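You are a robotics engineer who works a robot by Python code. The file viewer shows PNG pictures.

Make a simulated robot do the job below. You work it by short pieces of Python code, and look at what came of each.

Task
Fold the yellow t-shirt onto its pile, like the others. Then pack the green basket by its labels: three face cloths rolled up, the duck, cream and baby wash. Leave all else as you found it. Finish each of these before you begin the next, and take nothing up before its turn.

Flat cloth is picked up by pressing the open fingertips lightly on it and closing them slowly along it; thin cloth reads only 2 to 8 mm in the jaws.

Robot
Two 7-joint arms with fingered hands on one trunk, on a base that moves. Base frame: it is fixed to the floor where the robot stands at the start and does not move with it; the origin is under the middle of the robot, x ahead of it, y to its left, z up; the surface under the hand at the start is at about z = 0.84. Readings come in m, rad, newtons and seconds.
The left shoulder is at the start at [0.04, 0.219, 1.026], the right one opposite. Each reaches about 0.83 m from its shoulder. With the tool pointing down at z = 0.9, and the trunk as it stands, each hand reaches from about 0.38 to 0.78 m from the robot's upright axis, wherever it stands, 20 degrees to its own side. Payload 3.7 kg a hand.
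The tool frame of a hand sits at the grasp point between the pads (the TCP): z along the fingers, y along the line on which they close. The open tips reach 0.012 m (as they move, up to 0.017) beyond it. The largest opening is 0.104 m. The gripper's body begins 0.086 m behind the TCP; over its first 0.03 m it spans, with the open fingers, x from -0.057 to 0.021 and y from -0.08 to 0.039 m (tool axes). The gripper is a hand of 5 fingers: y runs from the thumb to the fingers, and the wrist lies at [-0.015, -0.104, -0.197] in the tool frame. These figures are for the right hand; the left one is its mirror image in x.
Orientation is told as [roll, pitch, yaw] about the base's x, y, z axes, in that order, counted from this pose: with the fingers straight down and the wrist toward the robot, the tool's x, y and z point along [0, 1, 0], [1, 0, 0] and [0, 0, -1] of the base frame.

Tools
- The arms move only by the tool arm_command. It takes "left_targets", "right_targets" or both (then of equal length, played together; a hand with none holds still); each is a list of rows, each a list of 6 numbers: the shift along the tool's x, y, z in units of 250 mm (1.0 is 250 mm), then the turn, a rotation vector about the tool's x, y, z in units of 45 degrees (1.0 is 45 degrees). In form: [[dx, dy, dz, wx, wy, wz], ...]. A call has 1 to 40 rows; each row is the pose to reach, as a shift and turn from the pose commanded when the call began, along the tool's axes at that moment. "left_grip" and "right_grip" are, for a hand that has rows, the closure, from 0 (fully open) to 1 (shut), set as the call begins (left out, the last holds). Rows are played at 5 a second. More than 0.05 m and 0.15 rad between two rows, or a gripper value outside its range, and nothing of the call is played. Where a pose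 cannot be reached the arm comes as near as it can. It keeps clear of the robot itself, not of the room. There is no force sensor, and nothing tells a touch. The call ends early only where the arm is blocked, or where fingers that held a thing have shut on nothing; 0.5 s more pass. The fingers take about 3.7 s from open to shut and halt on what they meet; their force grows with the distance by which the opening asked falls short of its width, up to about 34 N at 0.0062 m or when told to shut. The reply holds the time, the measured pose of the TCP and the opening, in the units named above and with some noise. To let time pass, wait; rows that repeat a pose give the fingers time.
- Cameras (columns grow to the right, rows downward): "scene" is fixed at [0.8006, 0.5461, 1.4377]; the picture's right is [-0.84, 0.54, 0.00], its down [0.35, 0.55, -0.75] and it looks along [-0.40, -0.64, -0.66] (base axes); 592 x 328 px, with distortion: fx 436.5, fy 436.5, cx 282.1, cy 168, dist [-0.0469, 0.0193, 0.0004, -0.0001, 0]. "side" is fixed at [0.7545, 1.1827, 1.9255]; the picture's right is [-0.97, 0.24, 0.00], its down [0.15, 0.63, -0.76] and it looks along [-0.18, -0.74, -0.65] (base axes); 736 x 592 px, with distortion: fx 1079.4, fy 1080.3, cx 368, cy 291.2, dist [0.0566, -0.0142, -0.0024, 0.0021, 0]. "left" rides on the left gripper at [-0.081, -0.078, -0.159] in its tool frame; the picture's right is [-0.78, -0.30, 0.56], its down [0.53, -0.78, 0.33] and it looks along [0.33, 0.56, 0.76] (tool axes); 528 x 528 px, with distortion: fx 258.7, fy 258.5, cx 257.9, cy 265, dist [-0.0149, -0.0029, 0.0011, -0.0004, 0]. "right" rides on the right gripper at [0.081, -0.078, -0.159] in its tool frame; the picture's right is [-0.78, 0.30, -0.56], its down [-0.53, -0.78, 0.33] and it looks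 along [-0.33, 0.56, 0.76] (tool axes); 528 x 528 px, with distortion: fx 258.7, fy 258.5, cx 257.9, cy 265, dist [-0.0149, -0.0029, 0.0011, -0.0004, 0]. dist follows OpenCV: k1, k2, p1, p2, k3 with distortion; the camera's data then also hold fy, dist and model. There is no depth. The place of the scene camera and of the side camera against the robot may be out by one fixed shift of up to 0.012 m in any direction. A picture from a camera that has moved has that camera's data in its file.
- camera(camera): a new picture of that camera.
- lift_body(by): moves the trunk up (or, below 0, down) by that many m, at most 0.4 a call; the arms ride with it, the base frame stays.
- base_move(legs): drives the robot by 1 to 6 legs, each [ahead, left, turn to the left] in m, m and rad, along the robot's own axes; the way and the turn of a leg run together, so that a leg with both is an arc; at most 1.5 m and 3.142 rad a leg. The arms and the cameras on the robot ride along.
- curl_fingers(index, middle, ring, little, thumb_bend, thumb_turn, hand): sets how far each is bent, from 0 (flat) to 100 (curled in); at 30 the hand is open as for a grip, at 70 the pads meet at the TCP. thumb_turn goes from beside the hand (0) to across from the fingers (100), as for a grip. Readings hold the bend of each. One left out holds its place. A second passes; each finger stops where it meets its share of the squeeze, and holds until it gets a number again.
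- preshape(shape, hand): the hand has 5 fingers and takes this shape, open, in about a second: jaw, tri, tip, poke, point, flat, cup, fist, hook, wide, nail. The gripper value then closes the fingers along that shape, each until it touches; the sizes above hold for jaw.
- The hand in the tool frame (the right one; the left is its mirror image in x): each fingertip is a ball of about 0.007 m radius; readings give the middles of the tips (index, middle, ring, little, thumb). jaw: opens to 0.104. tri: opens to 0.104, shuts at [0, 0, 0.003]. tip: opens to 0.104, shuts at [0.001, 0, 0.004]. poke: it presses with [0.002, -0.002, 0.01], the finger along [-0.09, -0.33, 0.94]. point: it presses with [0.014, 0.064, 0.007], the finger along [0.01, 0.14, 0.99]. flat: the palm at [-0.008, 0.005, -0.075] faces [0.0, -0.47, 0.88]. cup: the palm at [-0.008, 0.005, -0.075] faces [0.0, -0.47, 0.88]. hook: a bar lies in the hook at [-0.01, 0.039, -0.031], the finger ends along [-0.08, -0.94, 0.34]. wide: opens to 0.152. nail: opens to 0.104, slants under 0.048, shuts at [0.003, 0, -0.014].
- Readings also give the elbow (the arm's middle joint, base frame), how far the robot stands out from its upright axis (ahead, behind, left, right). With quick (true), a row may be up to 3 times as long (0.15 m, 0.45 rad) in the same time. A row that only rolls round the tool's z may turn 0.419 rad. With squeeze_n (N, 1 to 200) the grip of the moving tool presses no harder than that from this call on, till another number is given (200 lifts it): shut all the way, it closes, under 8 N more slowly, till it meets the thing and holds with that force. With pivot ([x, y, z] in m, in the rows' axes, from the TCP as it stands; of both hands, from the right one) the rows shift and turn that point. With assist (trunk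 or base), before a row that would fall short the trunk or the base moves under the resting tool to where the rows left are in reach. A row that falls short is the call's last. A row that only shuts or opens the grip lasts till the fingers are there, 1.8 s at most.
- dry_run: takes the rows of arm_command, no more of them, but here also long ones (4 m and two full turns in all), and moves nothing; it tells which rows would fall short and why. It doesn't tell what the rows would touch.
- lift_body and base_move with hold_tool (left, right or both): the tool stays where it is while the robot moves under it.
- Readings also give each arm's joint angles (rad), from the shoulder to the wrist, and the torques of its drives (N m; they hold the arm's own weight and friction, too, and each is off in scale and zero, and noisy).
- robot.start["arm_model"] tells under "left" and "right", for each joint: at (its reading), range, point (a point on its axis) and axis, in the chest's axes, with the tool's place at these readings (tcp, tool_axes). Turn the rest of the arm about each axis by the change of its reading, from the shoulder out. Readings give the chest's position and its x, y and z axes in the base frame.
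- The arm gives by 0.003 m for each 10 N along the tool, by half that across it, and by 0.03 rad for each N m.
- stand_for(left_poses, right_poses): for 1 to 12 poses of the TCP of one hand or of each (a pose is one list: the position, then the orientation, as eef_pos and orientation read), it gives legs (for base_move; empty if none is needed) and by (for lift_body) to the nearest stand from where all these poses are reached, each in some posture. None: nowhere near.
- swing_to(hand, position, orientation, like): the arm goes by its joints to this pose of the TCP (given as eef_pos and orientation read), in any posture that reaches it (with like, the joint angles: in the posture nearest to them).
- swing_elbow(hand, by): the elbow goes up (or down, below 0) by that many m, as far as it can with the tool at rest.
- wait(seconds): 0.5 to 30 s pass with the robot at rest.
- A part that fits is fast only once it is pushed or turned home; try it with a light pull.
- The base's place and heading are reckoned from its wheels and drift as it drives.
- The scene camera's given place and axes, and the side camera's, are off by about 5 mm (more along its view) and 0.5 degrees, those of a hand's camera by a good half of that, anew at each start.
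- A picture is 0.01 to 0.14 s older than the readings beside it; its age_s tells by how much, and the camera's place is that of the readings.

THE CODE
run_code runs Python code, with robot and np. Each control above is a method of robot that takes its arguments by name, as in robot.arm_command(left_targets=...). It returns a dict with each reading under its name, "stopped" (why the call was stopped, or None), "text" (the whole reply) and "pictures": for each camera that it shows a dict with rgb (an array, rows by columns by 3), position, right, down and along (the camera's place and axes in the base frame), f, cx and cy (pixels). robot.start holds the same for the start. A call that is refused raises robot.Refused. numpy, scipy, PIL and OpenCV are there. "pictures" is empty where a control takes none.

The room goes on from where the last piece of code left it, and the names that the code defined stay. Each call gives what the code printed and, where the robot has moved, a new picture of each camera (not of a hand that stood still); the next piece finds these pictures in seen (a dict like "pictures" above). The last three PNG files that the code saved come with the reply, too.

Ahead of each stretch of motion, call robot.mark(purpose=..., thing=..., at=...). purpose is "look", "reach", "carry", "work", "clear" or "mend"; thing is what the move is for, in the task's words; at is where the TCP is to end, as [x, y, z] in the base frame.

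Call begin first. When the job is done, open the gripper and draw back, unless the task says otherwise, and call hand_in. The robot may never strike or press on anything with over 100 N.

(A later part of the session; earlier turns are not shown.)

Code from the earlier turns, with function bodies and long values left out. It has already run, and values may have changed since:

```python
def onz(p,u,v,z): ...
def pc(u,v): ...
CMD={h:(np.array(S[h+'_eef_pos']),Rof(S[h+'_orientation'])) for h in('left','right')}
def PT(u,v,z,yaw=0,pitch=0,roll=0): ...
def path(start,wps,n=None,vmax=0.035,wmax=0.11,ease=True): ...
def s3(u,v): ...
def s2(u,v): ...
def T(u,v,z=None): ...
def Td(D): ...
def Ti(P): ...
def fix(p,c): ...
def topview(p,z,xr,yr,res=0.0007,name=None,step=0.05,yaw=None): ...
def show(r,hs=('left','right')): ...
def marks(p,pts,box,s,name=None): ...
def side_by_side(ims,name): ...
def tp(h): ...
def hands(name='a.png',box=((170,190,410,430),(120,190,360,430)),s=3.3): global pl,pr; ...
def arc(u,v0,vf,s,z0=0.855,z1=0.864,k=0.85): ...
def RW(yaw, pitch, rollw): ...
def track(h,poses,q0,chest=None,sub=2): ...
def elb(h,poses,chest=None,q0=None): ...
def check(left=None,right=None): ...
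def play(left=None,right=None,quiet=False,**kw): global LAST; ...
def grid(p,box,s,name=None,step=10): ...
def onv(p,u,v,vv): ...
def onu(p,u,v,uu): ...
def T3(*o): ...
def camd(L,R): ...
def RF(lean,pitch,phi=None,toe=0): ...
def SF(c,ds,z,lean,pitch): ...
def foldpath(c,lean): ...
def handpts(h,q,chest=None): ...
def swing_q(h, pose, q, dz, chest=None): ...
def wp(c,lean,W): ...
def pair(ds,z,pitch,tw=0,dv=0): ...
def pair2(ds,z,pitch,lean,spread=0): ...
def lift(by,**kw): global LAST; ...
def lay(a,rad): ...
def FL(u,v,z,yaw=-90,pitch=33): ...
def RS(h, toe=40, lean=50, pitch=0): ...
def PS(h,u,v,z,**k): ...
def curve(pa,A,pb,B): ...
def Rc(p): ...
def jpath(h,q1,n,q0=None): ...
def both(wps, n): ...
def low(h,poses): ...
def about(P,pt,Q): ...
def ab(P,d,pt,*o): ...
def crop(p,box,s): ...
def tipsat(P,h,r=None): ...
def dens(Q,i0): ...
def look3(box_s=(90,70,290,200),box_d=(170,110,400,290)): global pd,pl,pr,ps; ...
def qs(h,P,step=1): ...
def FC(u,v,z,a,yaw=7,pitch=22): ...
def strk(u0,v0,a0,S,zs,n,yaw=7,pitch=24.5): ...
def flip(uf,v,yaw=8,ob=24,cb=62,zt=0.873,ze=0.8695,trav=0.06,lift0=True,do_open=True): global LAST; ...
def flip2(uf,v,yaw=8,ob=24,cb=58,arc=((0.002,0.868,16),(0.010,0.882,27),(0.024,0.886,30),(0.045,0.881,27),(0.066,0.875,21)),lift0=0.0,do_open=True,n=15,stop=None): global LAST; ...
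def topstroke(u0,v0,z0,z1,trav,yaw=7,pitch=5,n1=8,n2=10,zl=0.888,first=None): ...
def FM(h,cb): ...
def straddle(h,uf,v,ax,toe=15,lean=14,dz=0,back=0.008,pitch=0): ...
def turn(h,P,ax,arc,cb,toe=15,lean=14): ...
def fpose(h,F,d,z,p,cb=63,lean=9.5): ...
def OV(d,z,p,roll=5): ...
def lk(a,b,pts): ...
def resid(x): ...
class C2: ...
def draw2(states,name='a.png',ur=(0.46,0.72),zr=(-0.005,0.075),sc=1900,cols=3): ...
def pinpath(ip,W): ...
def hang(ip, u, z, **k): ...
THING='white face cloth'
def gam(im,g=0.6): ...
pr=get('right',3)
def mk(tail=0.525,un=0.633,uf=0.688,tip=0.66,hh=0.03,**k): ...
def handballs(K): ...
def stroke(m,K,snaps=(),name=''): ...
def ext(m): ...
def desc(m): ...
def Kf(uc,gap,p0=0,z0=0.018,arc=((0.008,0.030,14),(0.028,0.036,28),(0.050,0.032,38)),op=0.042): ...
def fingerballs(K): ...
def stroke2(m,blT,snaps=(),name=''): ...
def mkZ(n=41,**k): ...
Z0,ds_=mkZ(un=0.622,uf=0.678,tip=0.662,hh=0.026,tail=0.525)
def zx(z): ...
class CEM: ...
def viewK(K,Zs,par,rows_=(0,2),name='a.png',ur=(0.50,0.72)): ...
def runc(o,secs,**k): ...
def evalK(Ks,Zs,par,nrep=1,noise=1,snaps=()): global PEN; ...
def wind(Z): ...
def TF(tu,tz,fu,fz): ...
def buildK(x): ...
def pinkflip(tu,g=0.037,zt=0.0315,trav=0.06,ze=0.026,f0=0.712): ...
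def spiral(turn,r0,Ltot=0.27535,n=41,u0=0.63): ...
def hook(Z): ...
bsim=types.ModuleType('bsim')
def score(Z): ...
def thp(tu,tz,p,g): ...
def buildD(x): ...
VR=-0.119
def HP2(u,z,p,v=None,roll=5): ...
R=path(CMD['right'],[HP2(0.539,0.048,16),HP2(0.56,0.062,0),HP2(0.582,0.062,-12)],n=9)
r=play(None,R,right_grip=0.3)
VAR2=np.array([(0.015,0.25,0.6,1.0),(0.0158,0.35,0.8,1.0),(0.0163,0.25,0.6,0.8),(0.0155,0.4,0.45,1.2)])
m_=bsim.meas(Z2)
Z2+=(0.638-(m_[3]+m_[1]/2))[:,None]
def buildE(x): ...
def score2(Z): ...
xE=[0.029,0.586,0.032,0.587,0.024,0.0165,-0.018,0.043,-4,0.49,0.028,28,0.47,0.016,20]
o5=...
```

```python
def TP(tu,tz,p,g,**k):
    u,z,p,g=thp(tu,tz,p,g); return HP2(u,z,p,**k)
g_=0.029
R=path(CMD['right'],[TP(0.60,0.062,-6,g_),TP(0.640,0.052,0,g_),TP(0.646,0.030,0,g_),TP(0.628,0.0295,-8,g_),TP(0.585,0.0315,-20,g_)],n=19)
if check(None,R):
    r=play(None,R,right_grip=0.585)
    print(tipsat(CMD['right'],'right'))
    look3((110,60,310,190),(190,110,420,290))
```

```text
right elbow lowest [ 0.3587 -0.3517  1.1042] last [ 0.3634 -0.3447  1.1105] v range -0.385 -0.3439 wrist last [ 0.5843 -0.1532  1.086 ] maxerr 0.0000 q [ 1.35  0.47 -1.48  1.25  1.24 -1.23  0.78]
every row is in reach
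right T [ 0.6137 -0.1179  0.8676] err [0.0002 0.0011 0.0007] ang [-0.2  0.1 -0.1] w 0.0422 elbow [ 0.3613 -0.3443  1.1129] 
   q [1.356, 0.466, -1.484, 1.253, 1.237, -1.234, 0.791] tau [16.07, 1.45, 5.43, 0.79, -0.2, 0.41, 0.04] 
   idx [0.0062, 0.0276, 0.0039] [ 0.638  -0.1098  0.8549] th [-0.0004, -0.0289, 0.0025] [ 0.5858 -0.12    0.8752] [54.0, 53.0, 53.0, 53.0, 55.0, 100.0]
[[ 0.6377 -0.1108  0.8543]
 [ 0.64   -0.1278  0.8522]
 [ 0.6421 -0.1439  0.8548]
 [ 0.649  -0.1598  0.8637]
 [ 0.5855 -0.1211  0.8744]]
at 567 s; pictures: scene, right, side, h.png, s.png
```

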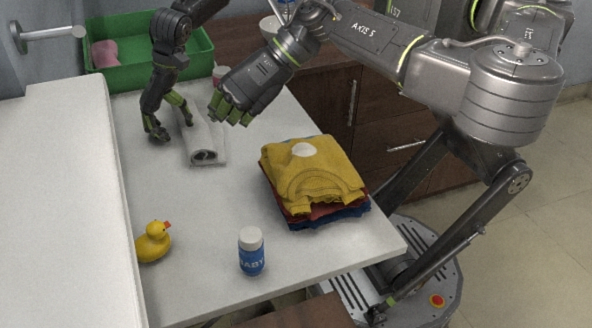

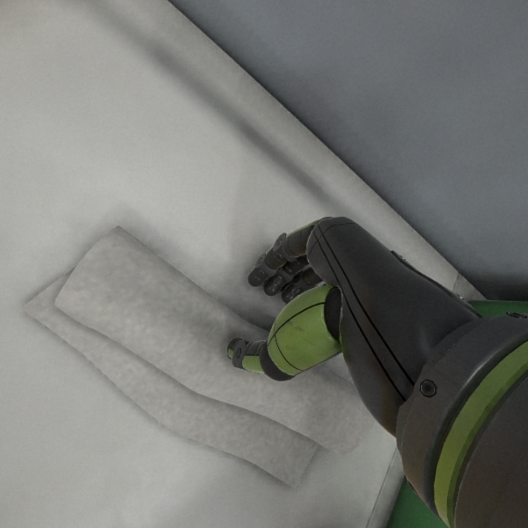

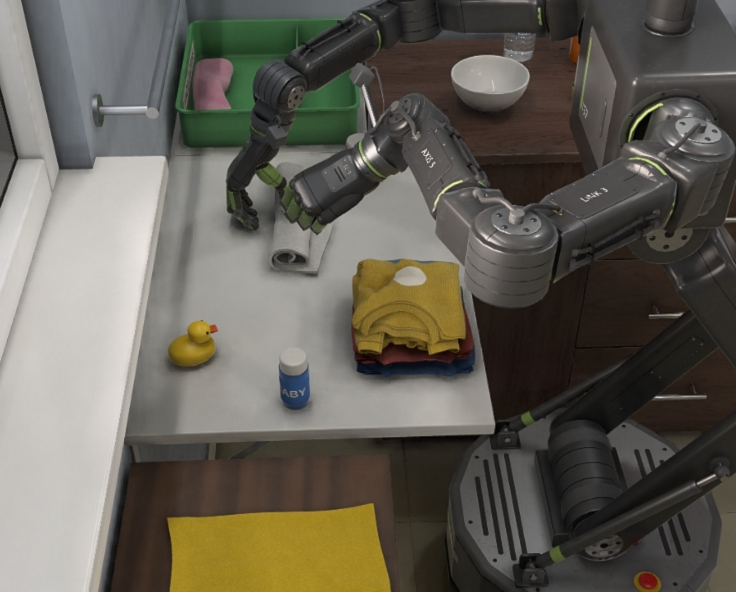

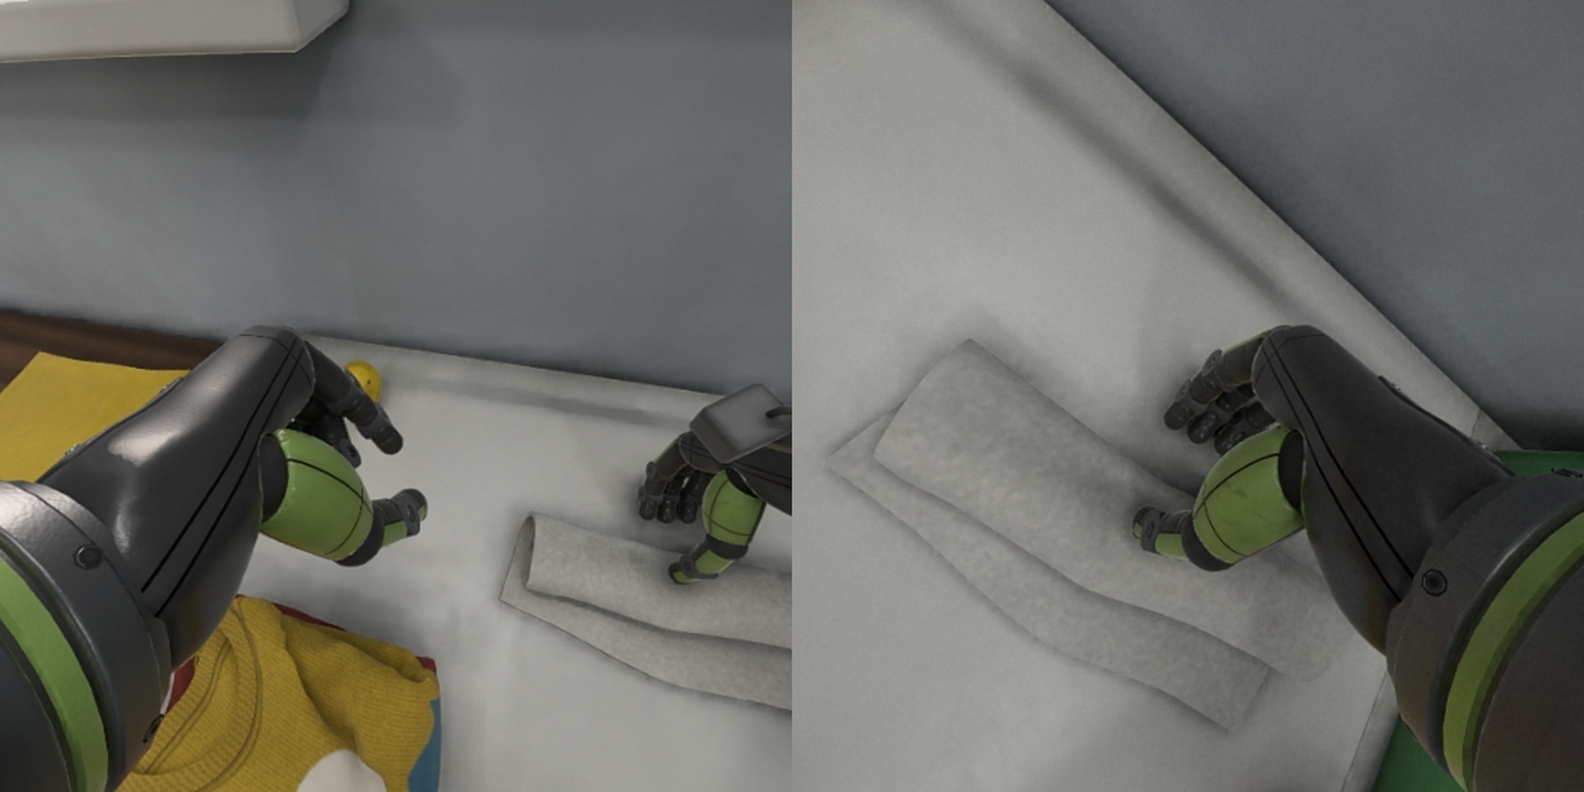

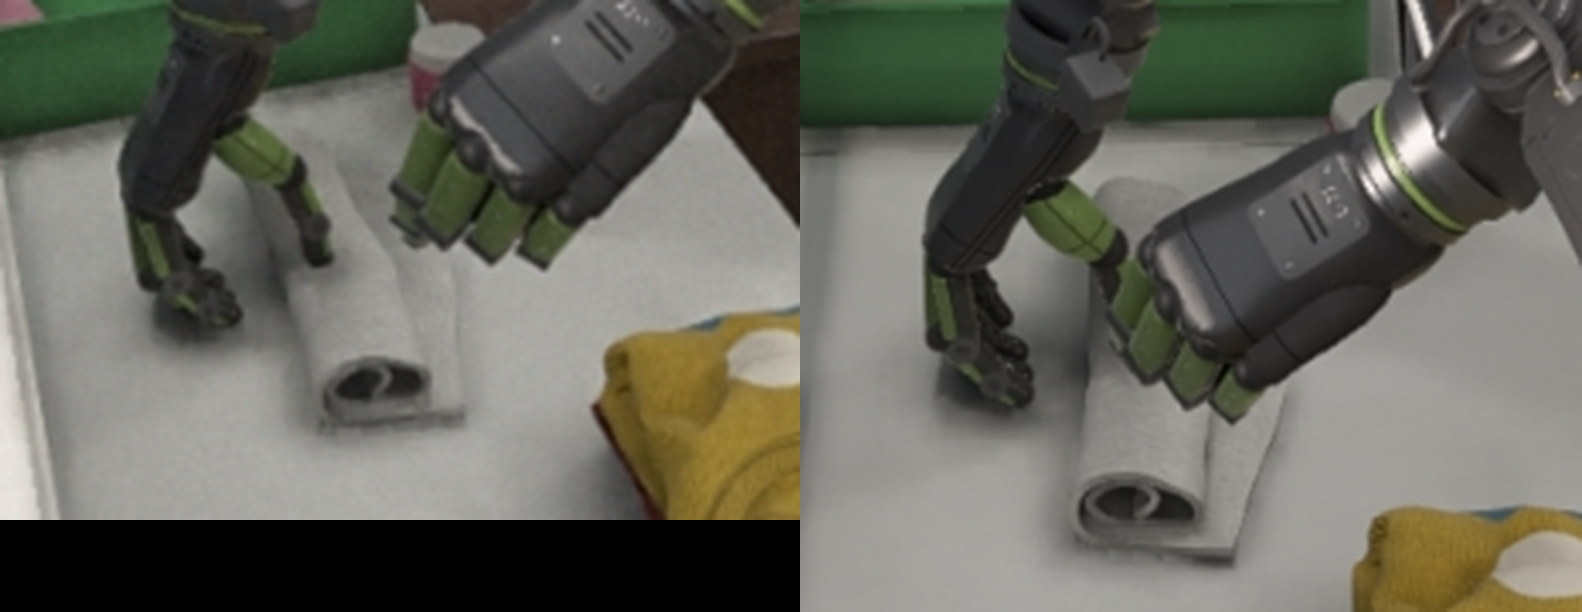

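```python
print(Ti(onz(pr,245,318,0.853)))
R=path(CMD['right'],[HP2(0.602,0.0225,-20),HP2(0.593,0.020,-20)],n=6); R+=[R[-1]]*3
r=play(None,R,right_grip=1,squeeze_n=10)
R=path(CMD['right'],[HP2(0.588,0.034,-15),HP2(0.570,0.047,-4)],n=6)
r=play(None,R)
look3((110,60,310,190),(190,110,420,290))
```

```text
[ 0.6067 -0.1207  0.853 ]
right T [ 0.5931 -0.1179  0.8636] err [0.0001 0.0011 0.0016] ang [-0.2  0.1 -0.1] w 0.0 elbow [ 0.3541 -0.3578  1.11  ] 
   q [1.339, 0.515, -1.487, 1.363, 1.211, -1.241, 0.857] tau [13.55, 1.2, 4.29, 0.85, -0.25, 0.42, 0.11] 
   idx [0.0058, 0.0031, 0.004] [ 0.5944 -0.1117  0.8592] th [-0.0001, -0.0135, 0.0047] [ 0.5788 -0.1186  0.8638] [69.0, 70.0, 72.0, 72.0, 70.0, 100.0]
right T [ 0.5699 -0.1179  0.8892] err [-0.0001  0.0011  0.0002] ang [ 0.   0.3 -0.2] w 0.0 elbow [ 0.3266 -0.4048  1.1152] 
   q [1.339, 0.688, -1.522, 1.772, 0.894, -1.168, 1.168] tau [14.28, 0.45, 6.37, 0.44, -0.39, 0.47, 0.02] 
   idx [0.0064, 0.0063, 0.005] [ 0.5753 -0.1107  0.8843] th [0.0001, -0.0092, 0.004] [ 0.5604 -0.1181  0.8859] [67.0, 70.0, 72.0, 72.0, 70.0, 100.0]
at 571 s; pictures: scene, right, side, h.png, s.png
```

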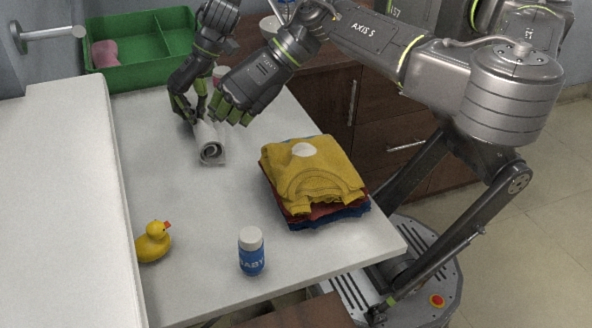

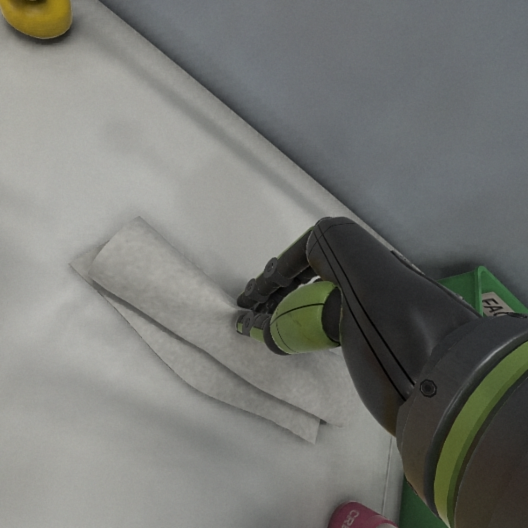

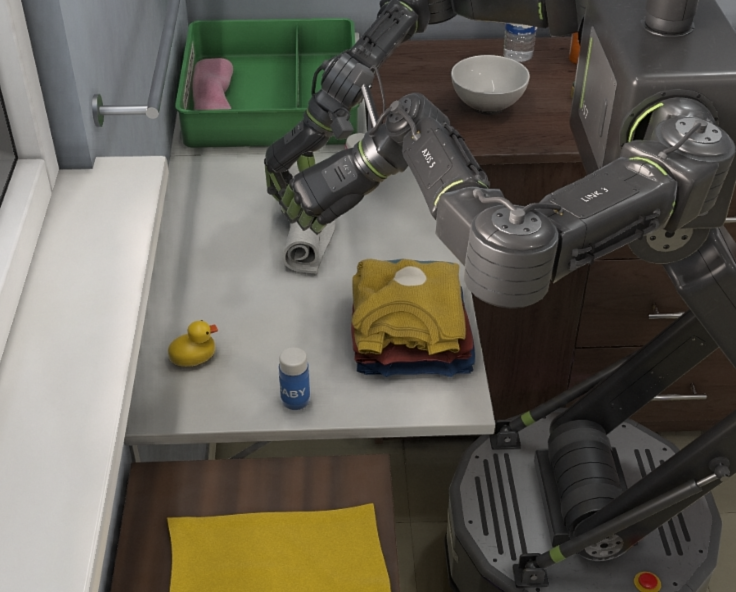

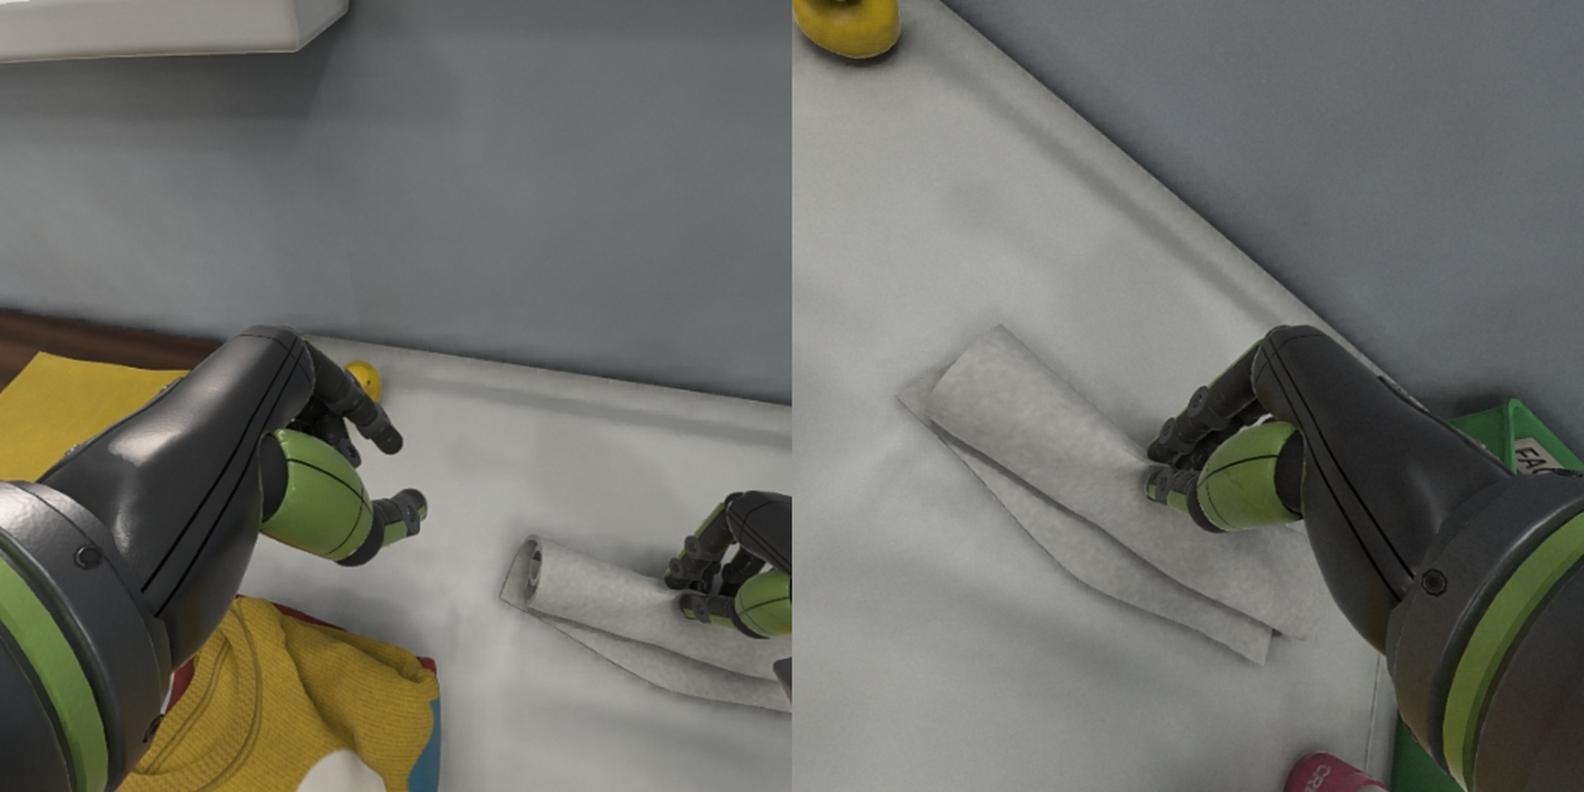

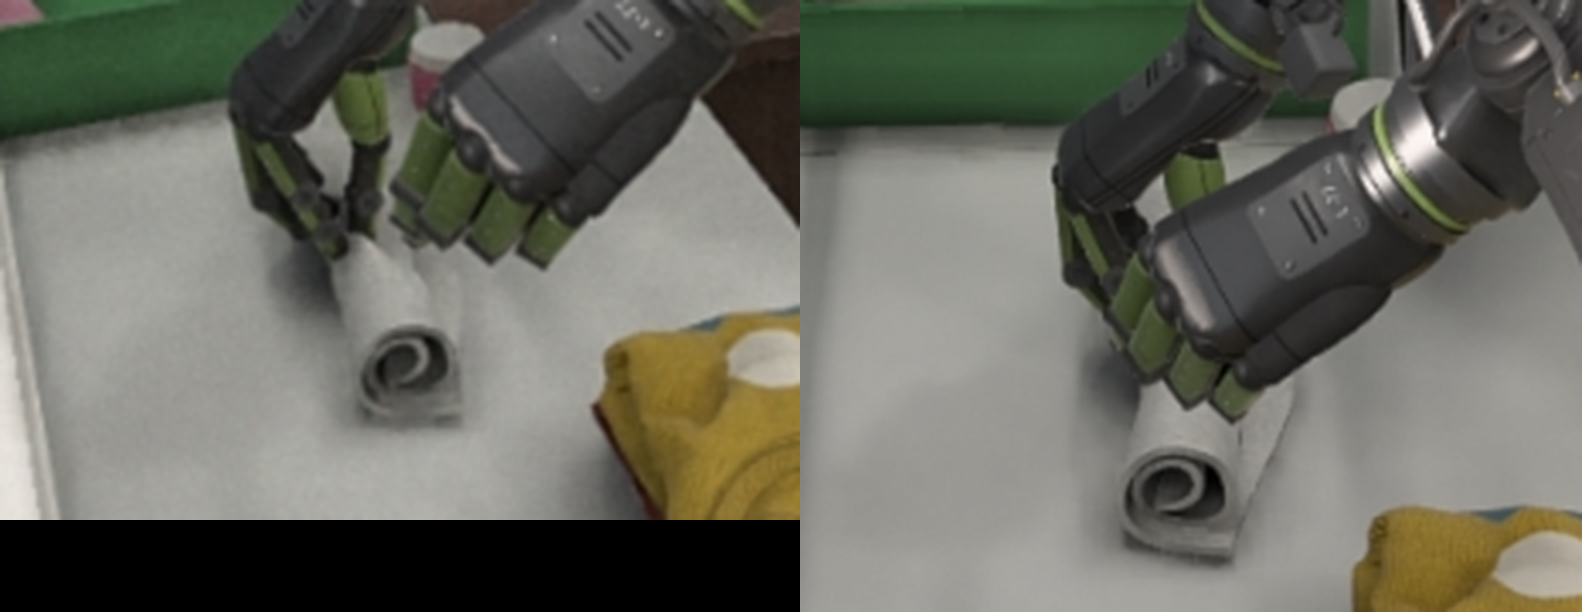

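```python
R=path(CMD['right'],[HP2(0.545,0.051,8),HP2(0.515,0.047,21),HP2(0.497,0.037,31)],n=9)
if check(None,R):
    r=play(None,R)
look3((130,60,330,190),(210,110,440,290))
```

```text
right elbow lowest [ 0.2613 -0.4481  1.049 ] last [ 0.2613 -0.4481  1.049 ] v range -0.4481 -0.4135 wrist last [ 0.3096 -0.1643  0.9924] maxerr 0.0000 q [ 0.99  0.86 -1.66  2.25 -0.28 -1.28  1.7 ]
every row is in reach
right T [ 0.497  -0.1178  0.8795] err [-0.      0.0012  0.0005] ang [ 0.1 -0.1 -0.2] w 0.0 elbow [ 0.2595 -0.4469  1.0482] 
   q [0.977, 0.86, -1.646, 2.253, -0.284, -1.283, 1.698] tau [9.32, 2.65, 4.38, 3.1, -0.92, 0.12, 0.04] 
   idx [0.0067, 0.0072, 0.005] [ 0.5049 -0.1102  0.8795] th [0.0001, -0.0097, 0.0043] [ 0.4908 -0.1178  0.8708] [66.0, 70.0, 72.0, 72.0, 70.0, 100.0]
at 574 s; pictures: scene, right, side, h.png, s.png
```

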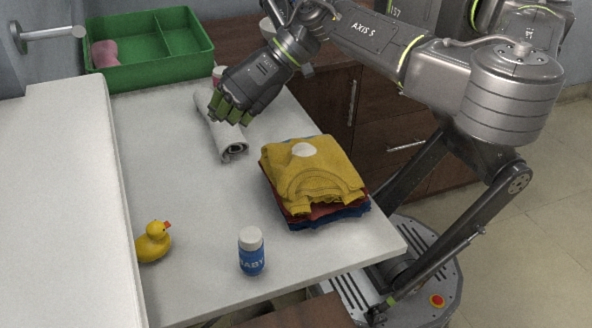

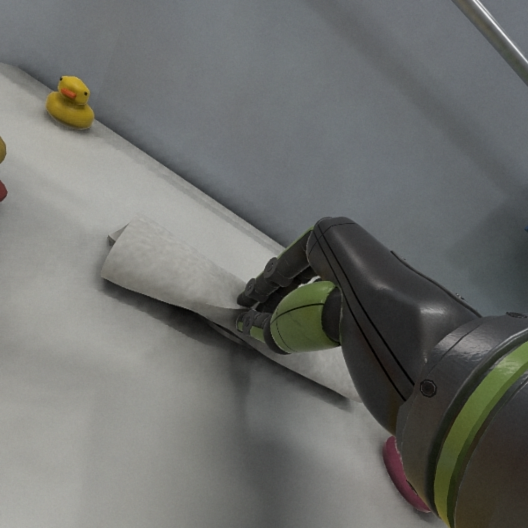

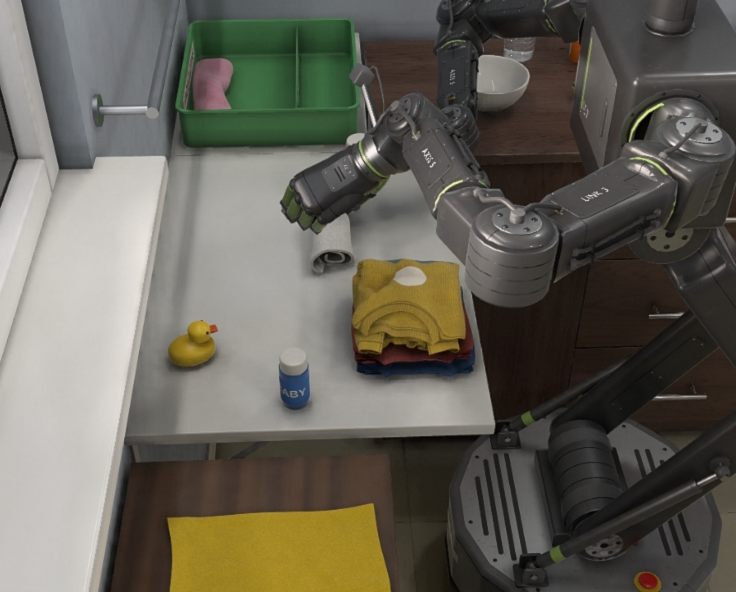

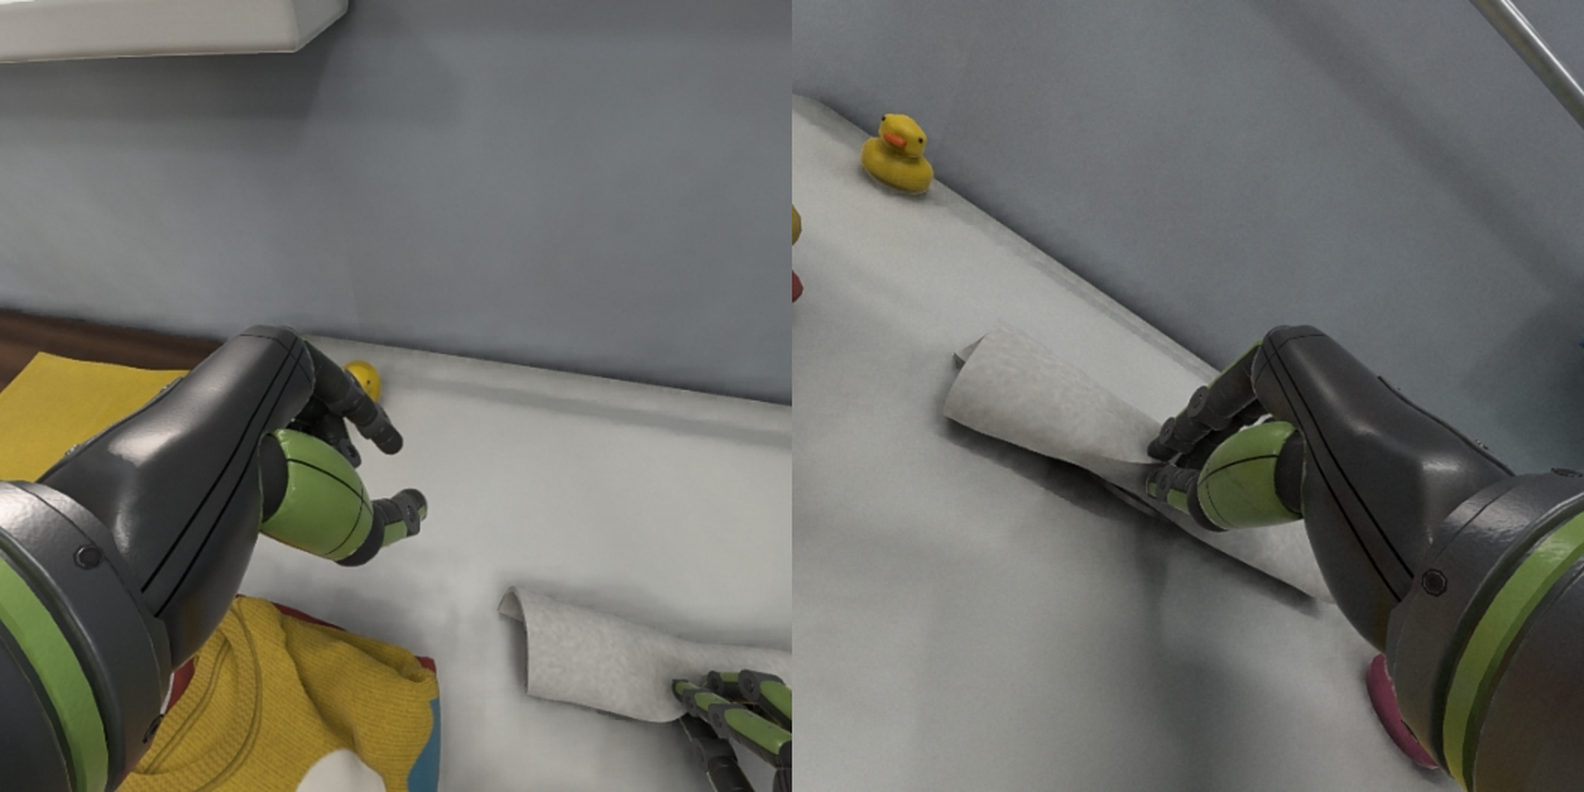

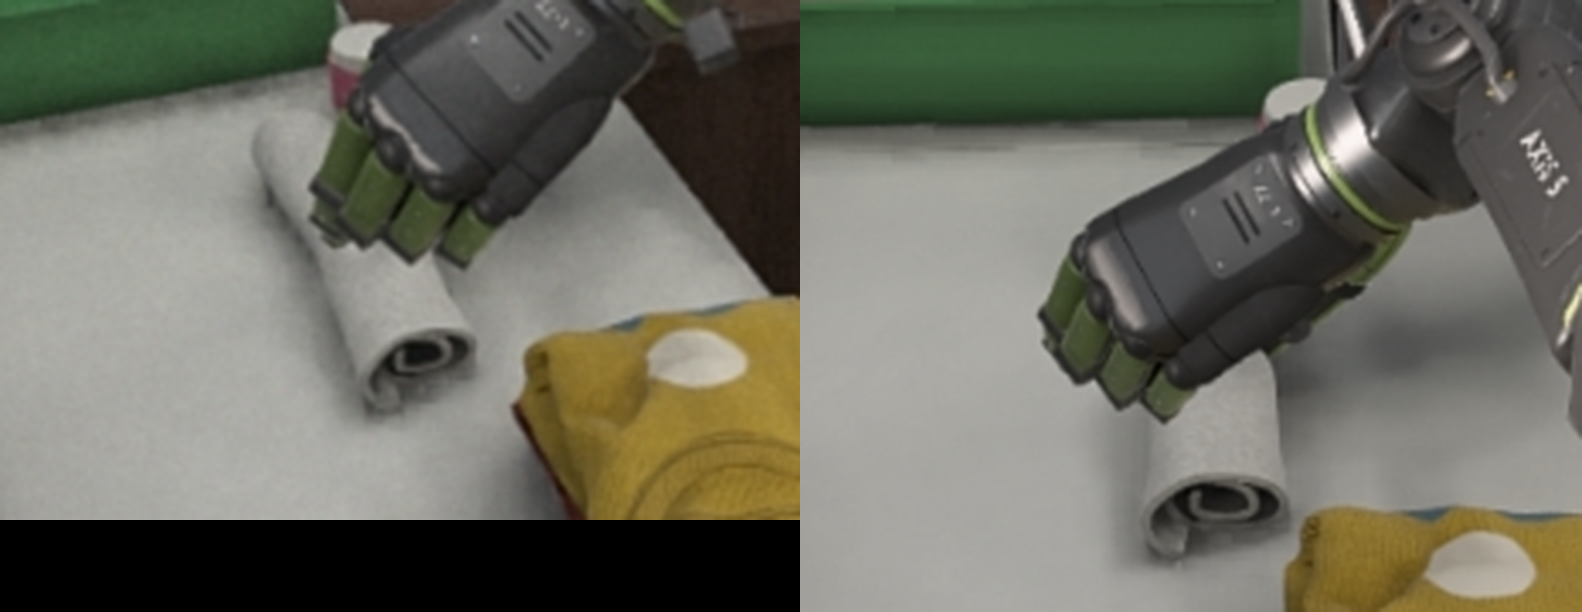

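```python
R=path(CMD['right'],[HP2(0.489,0.032,27),HP2(0.481,0.030,21)],n=5)
r=play(None,R,quiet=True,right_grip=0.7); print(r['right_width'],tipsat(CMD['right'],'right')[[1,4]])
R=path(CMD['right'],[HP2(0.482,0.054,17),HP2(0.505,0.07,8),HP2(0.532,0.07,0)],n=10)
robot.mark(purpose='reach',thing=THING,at=list(map(float,T(0.535,VR,0.855))))
r=play(None,R,right_grip=0.18)
look3((130,60,330,190),(210,110,440,290))
```

```text
0.0318 [[ 0.5045 -0.1278  0.876 ]
 [ 0.4601 -0.1201  0.8607]]
right T [ 0.5322 -0.1176  0.9117] err [ 0.0002  0.0014 -0.0003] ang [ 0.1 -0.2 -0.2] w 0.0851 elbow [ 0.3096 -0.4266  1.116 ] 
   q [1.323, 0.773, -1.492, 2.004, 0.78, -1.248, 1.293] tau [12.41, 0.99, 5.91, 0.73, -0.78, 0.45, 0.06] 
   idx [0.0062, 0.0493, 0.0037] [ 0.5809 -0.1078  0.9088] th [0.0002, -0.052, 0.0025] [ 0.4803 -0.1207  0.909 ] [37.0, 37.0, 37.0, 38.0, 38.0, 99.0]
at 579 s; pictures: scene, right, side, h.png, s.png
```

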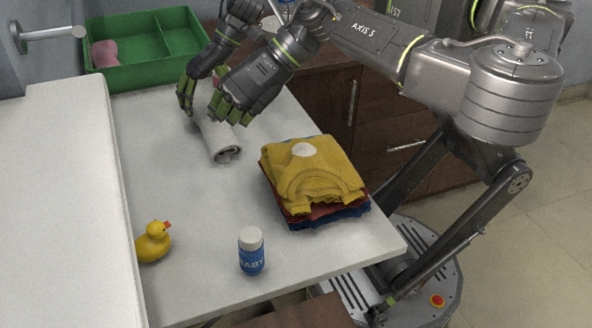

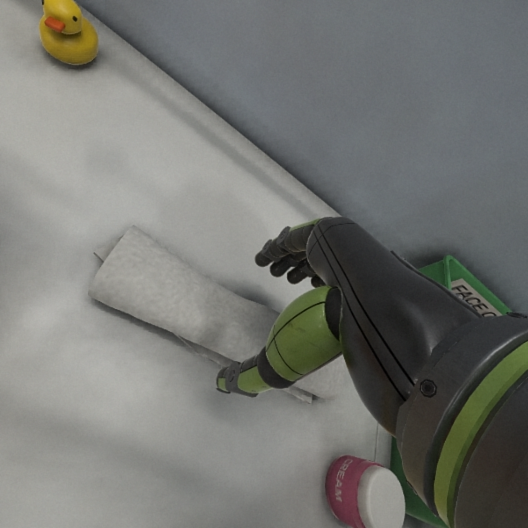

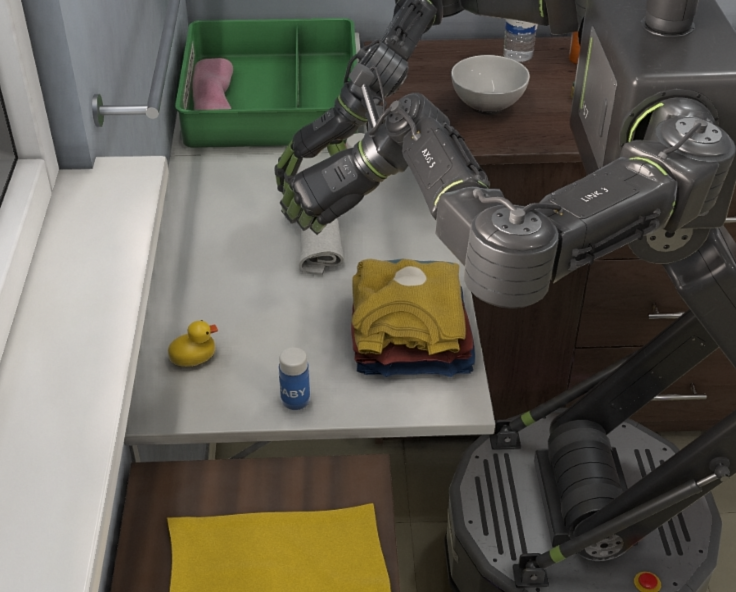

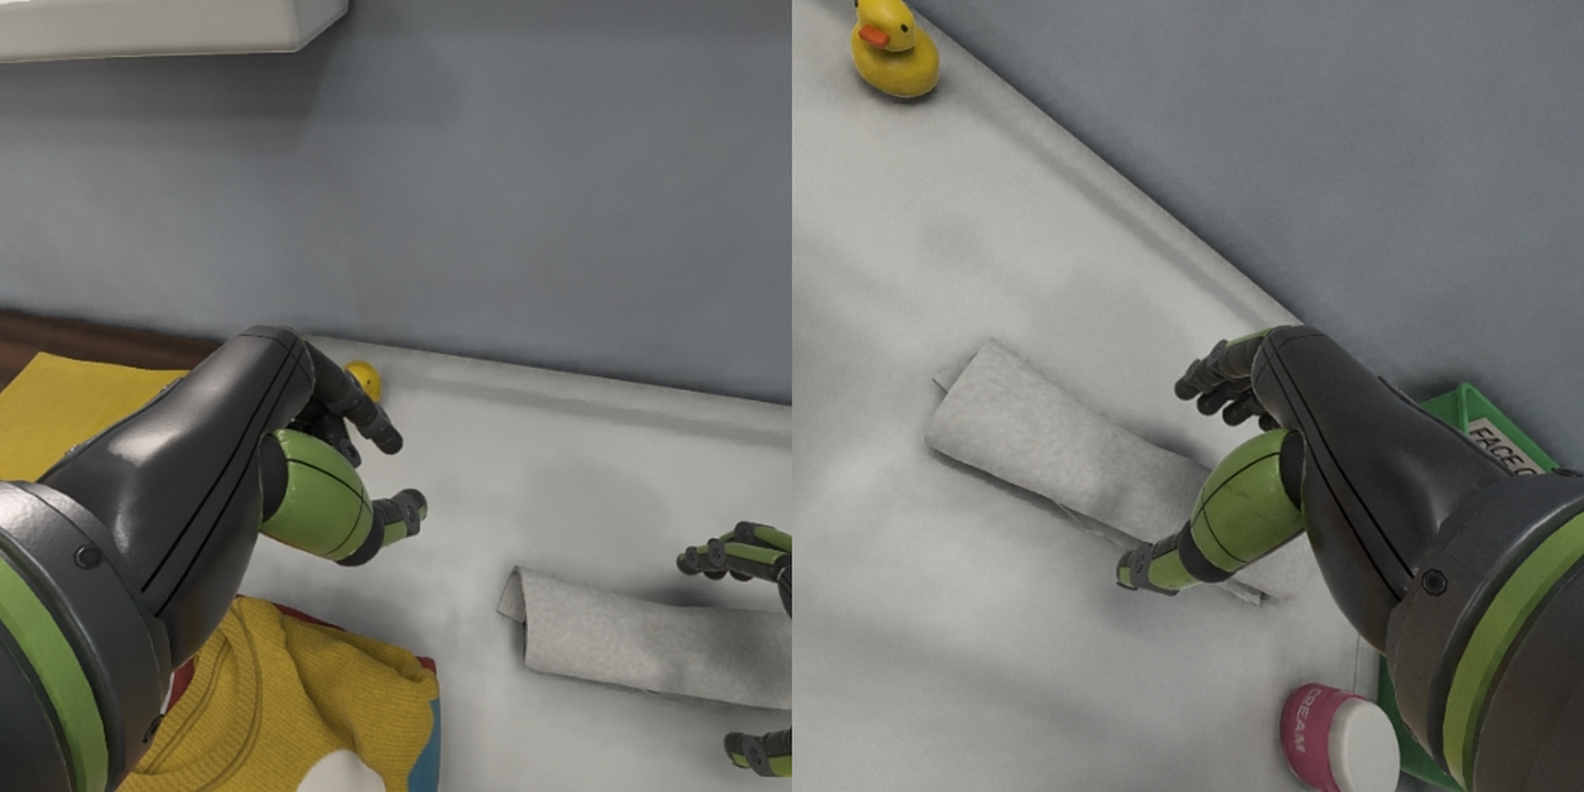

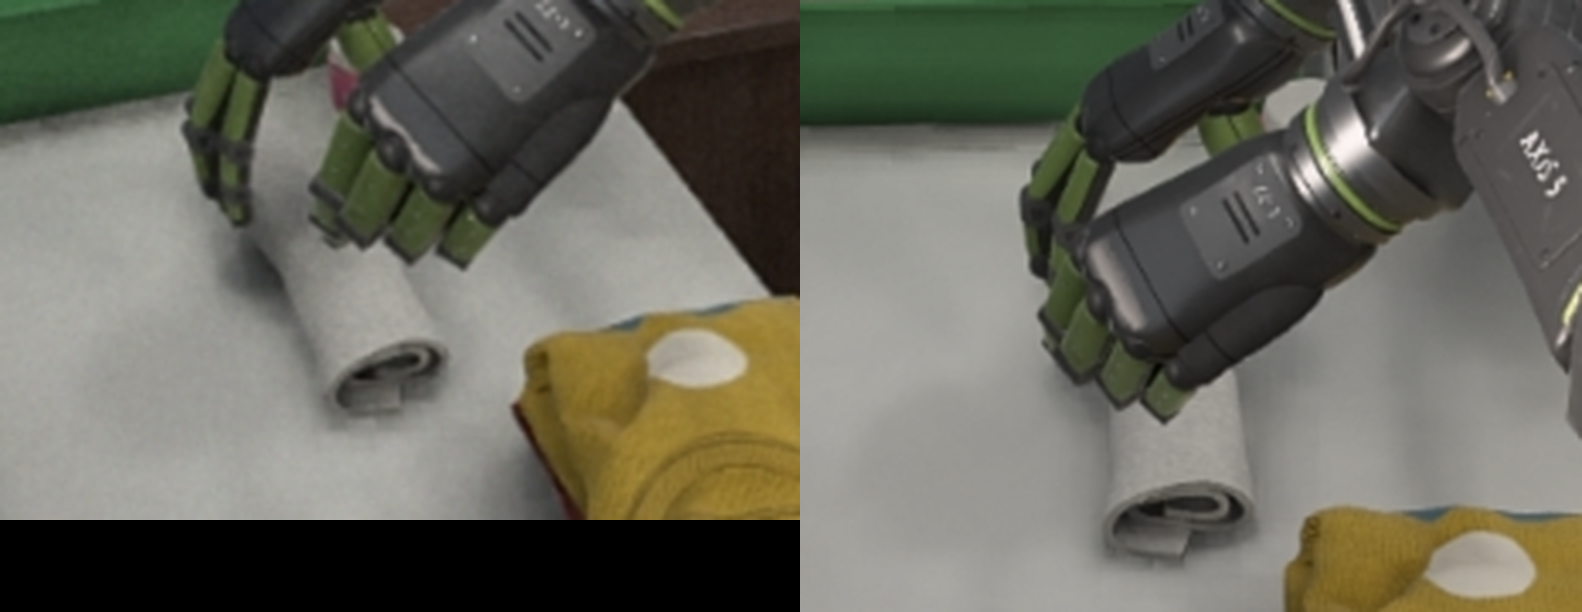

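```python
fa=Ti(onz(pr,250,303,0.858)); ne=Ti(onz(pr,205,348,0.853)); print(fa,ne,'L',Ti(onz(pr,133,226,0.858)),Ti(onz(pr,89,295,0.858)),'R near',Ti(onz(pr,318,398,0.853)))
uc=(fa[0]+ne[0])/2; print(uc)
R=path(CMD['right'],[HP2(uc,0.035,0,v=-0.116),HP2(uc,0.0135,0,v=-0.116)],n=6)
r=play(None,R,quiet=True); print(tipsat(CMD['right'],'right'))
r=play(None,[CMD['right']]*14,right_grip=0.86,squeeze_n=10)
look3((130,60,330,190),(210,110,440,290))
```

```text
[ 0.5637 -0.1308  0.858 ] [ 0.506  -0.1118  0.853 ] L [ 0.5648 -0.0017  0.858 ] [ 0.4961 -0.0128  0.858 ] R near [ 0.5179 -0.2394  0.853 ]
0.53485
[[ 0.5836 -0.1061  0.8524]
 [ 0.5841 -0.1232  0.8502]
 [ 0.5869 -0.1391  0.8539]
 [ 0.5866 -0.1554  0.8672]
 [ 0.4829 -0.1192  0.853 ]]
right T [ 0.5353 -0.1143  0.8555] err [0.0005 0.0017 0.    ] ang [-0.1  0.1 -0. ] w 0.0118 elbow [ 0.31   -0.4173  1.0909] 
   q [1.229, 0.737, -1.553, 1.925, 0.66, -1.159, 1.326] tau [11.61, 1.74, 4.75, 1.17, -0.4, 0.23, 0.01] 
   idx [0.0047, 0.0113, 0.0038] [ 0.5462 -0.1086  0.8521] th [0.0003, -0.016, 0.0025] [ 0.5193 -0.1149  0.8531] [66.0, 66.0, 70.0, 70.0, 64.0, 100.0]
at 585 s; pictures: scene, right, side, h.png, s.png
```

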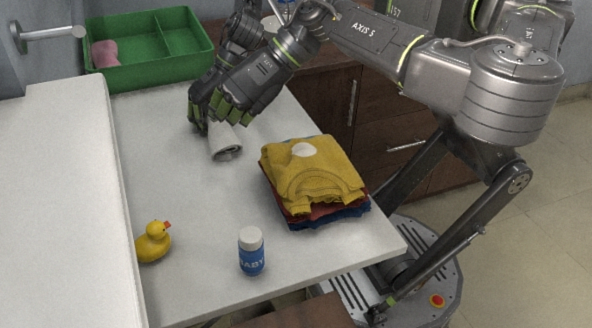

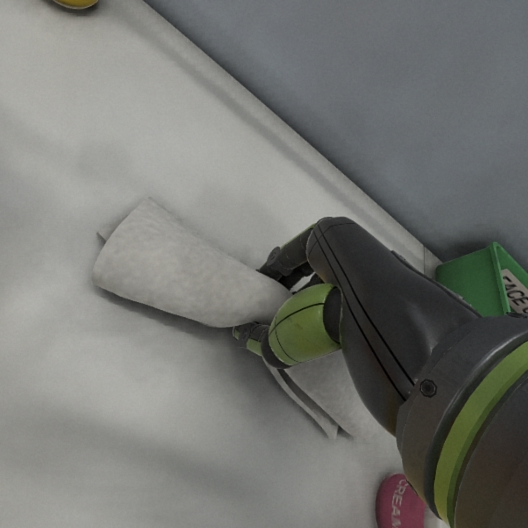

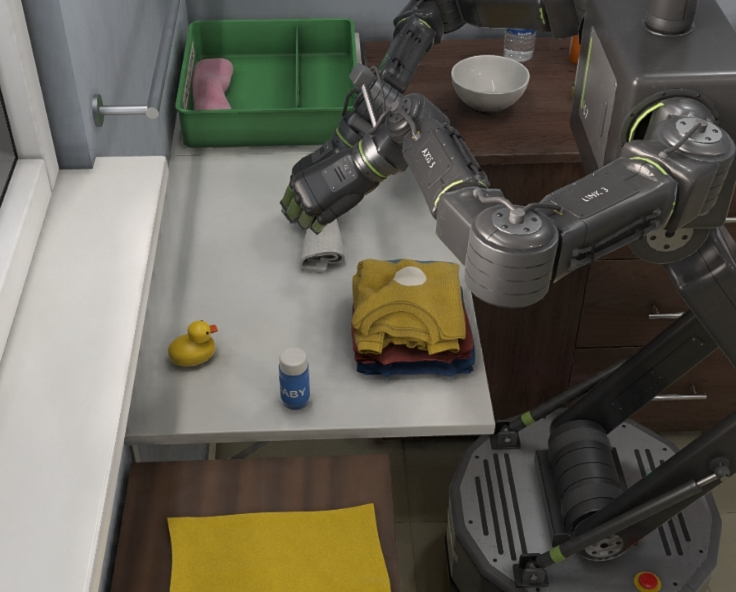

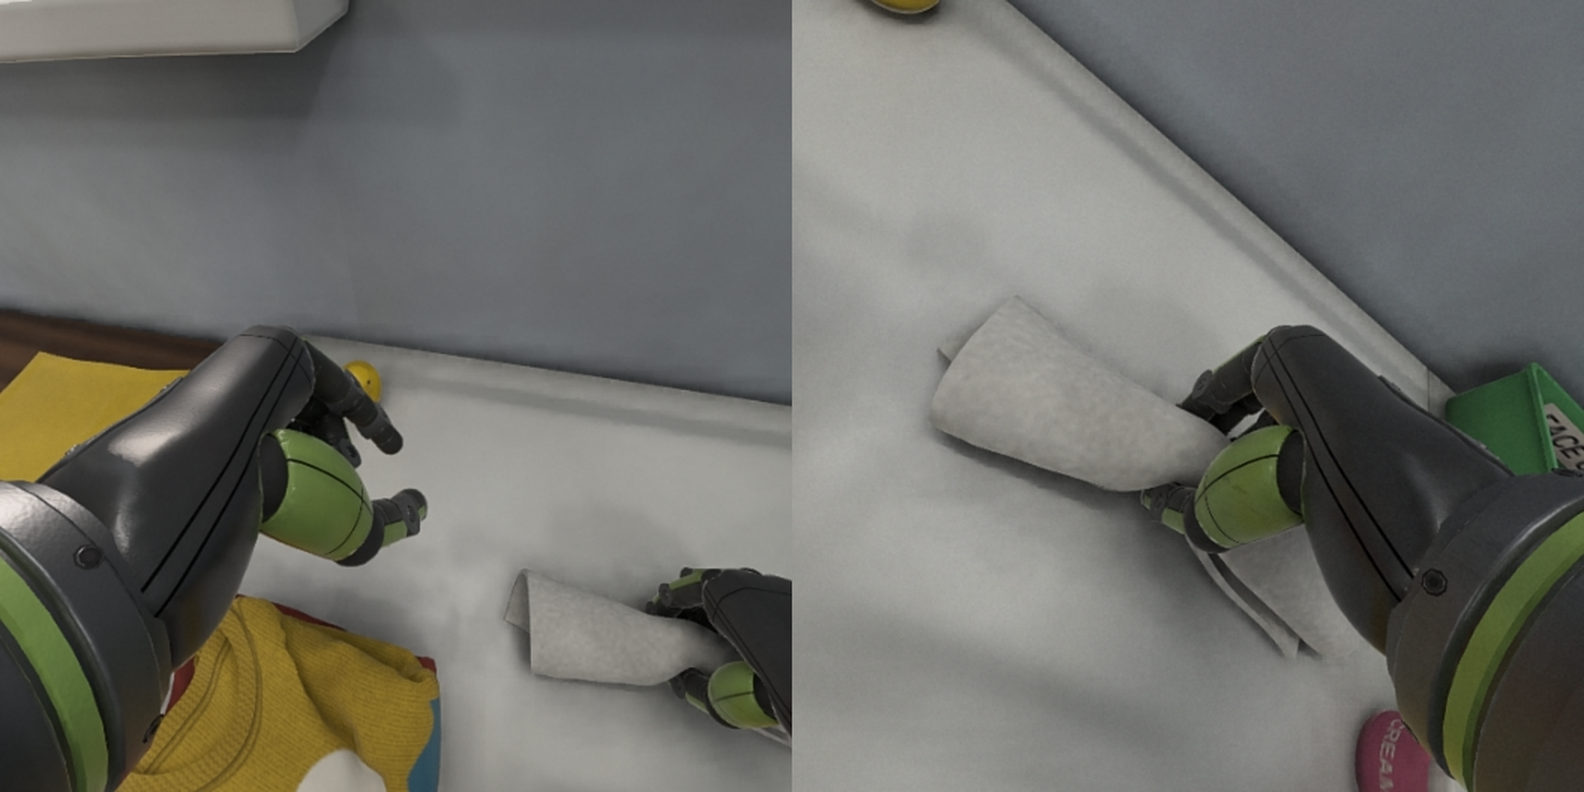

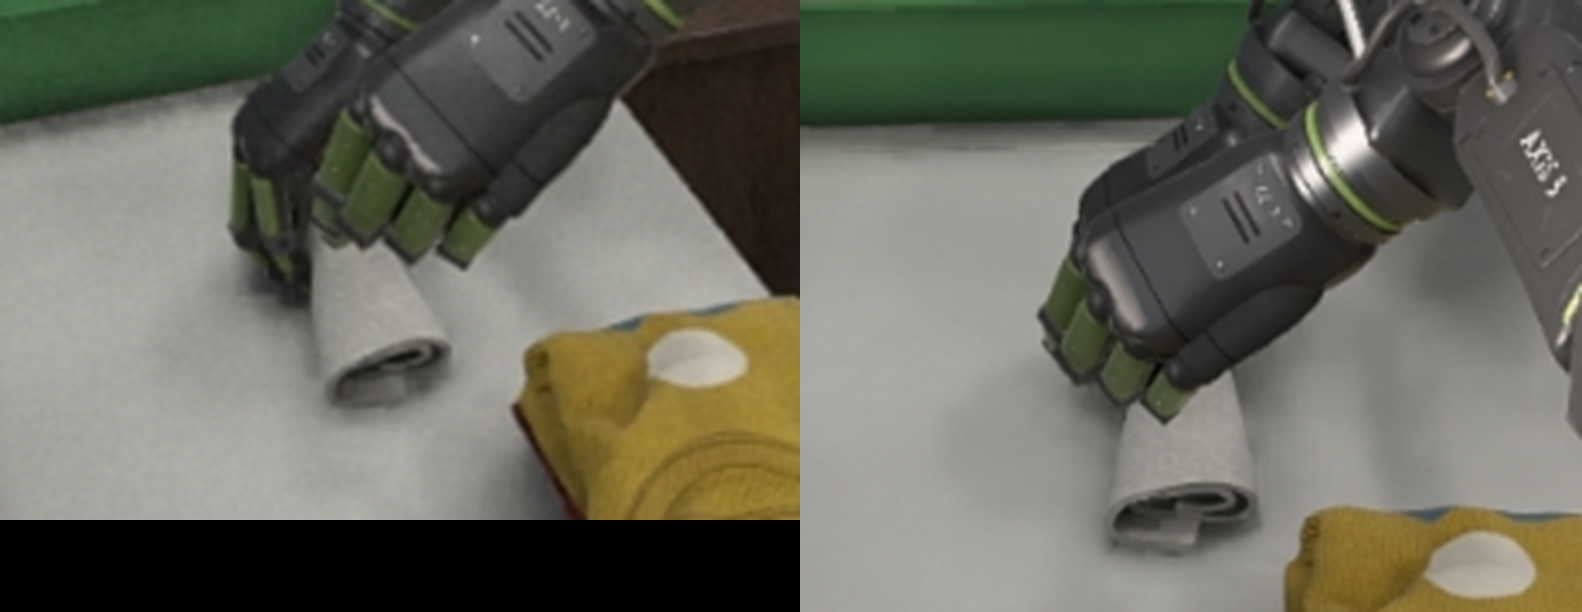

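```python
robot.mark(purpose='carry',thing=THING,at=list(map(float,T(0.645,-0.51,0.865))))
R=path(CMD['right'],[PT(0.545,-0.122,0.91,4,2,4),PT(0.575,-0.16,0.985,3,5,2)],n=8)
r=play(None,R)
look3((110,10,330,190),(190,60,440,290))
```

```text
right T [ 0.5749 -0.1586  0.985 ] err [-0.0001  0.0014  0.    ] ang [-0.1  0.  -0. ] w 0.0115 elbow [ 0.3048 -0.4387  1.1509] 
   q [1.461, 0.824, -1.431, 1.939, 0.883, -1.276, 1.138] tau [12.62, 0.79, 6.07, -0.04, -0.8, 0.57, 0.12] 
   idx [0.0047, 0.0113, 0.0038] [ 0.5862 -0.1532  0.9824] th [0.0003, -0.016, 0.0025] [ 0.5592 -0.159   0.9811] [66.0, 66.0, 70.0, 70.0, 64.0, 100.0]
at 588 s; pictures: scene, right, side, h.png, s.png
```

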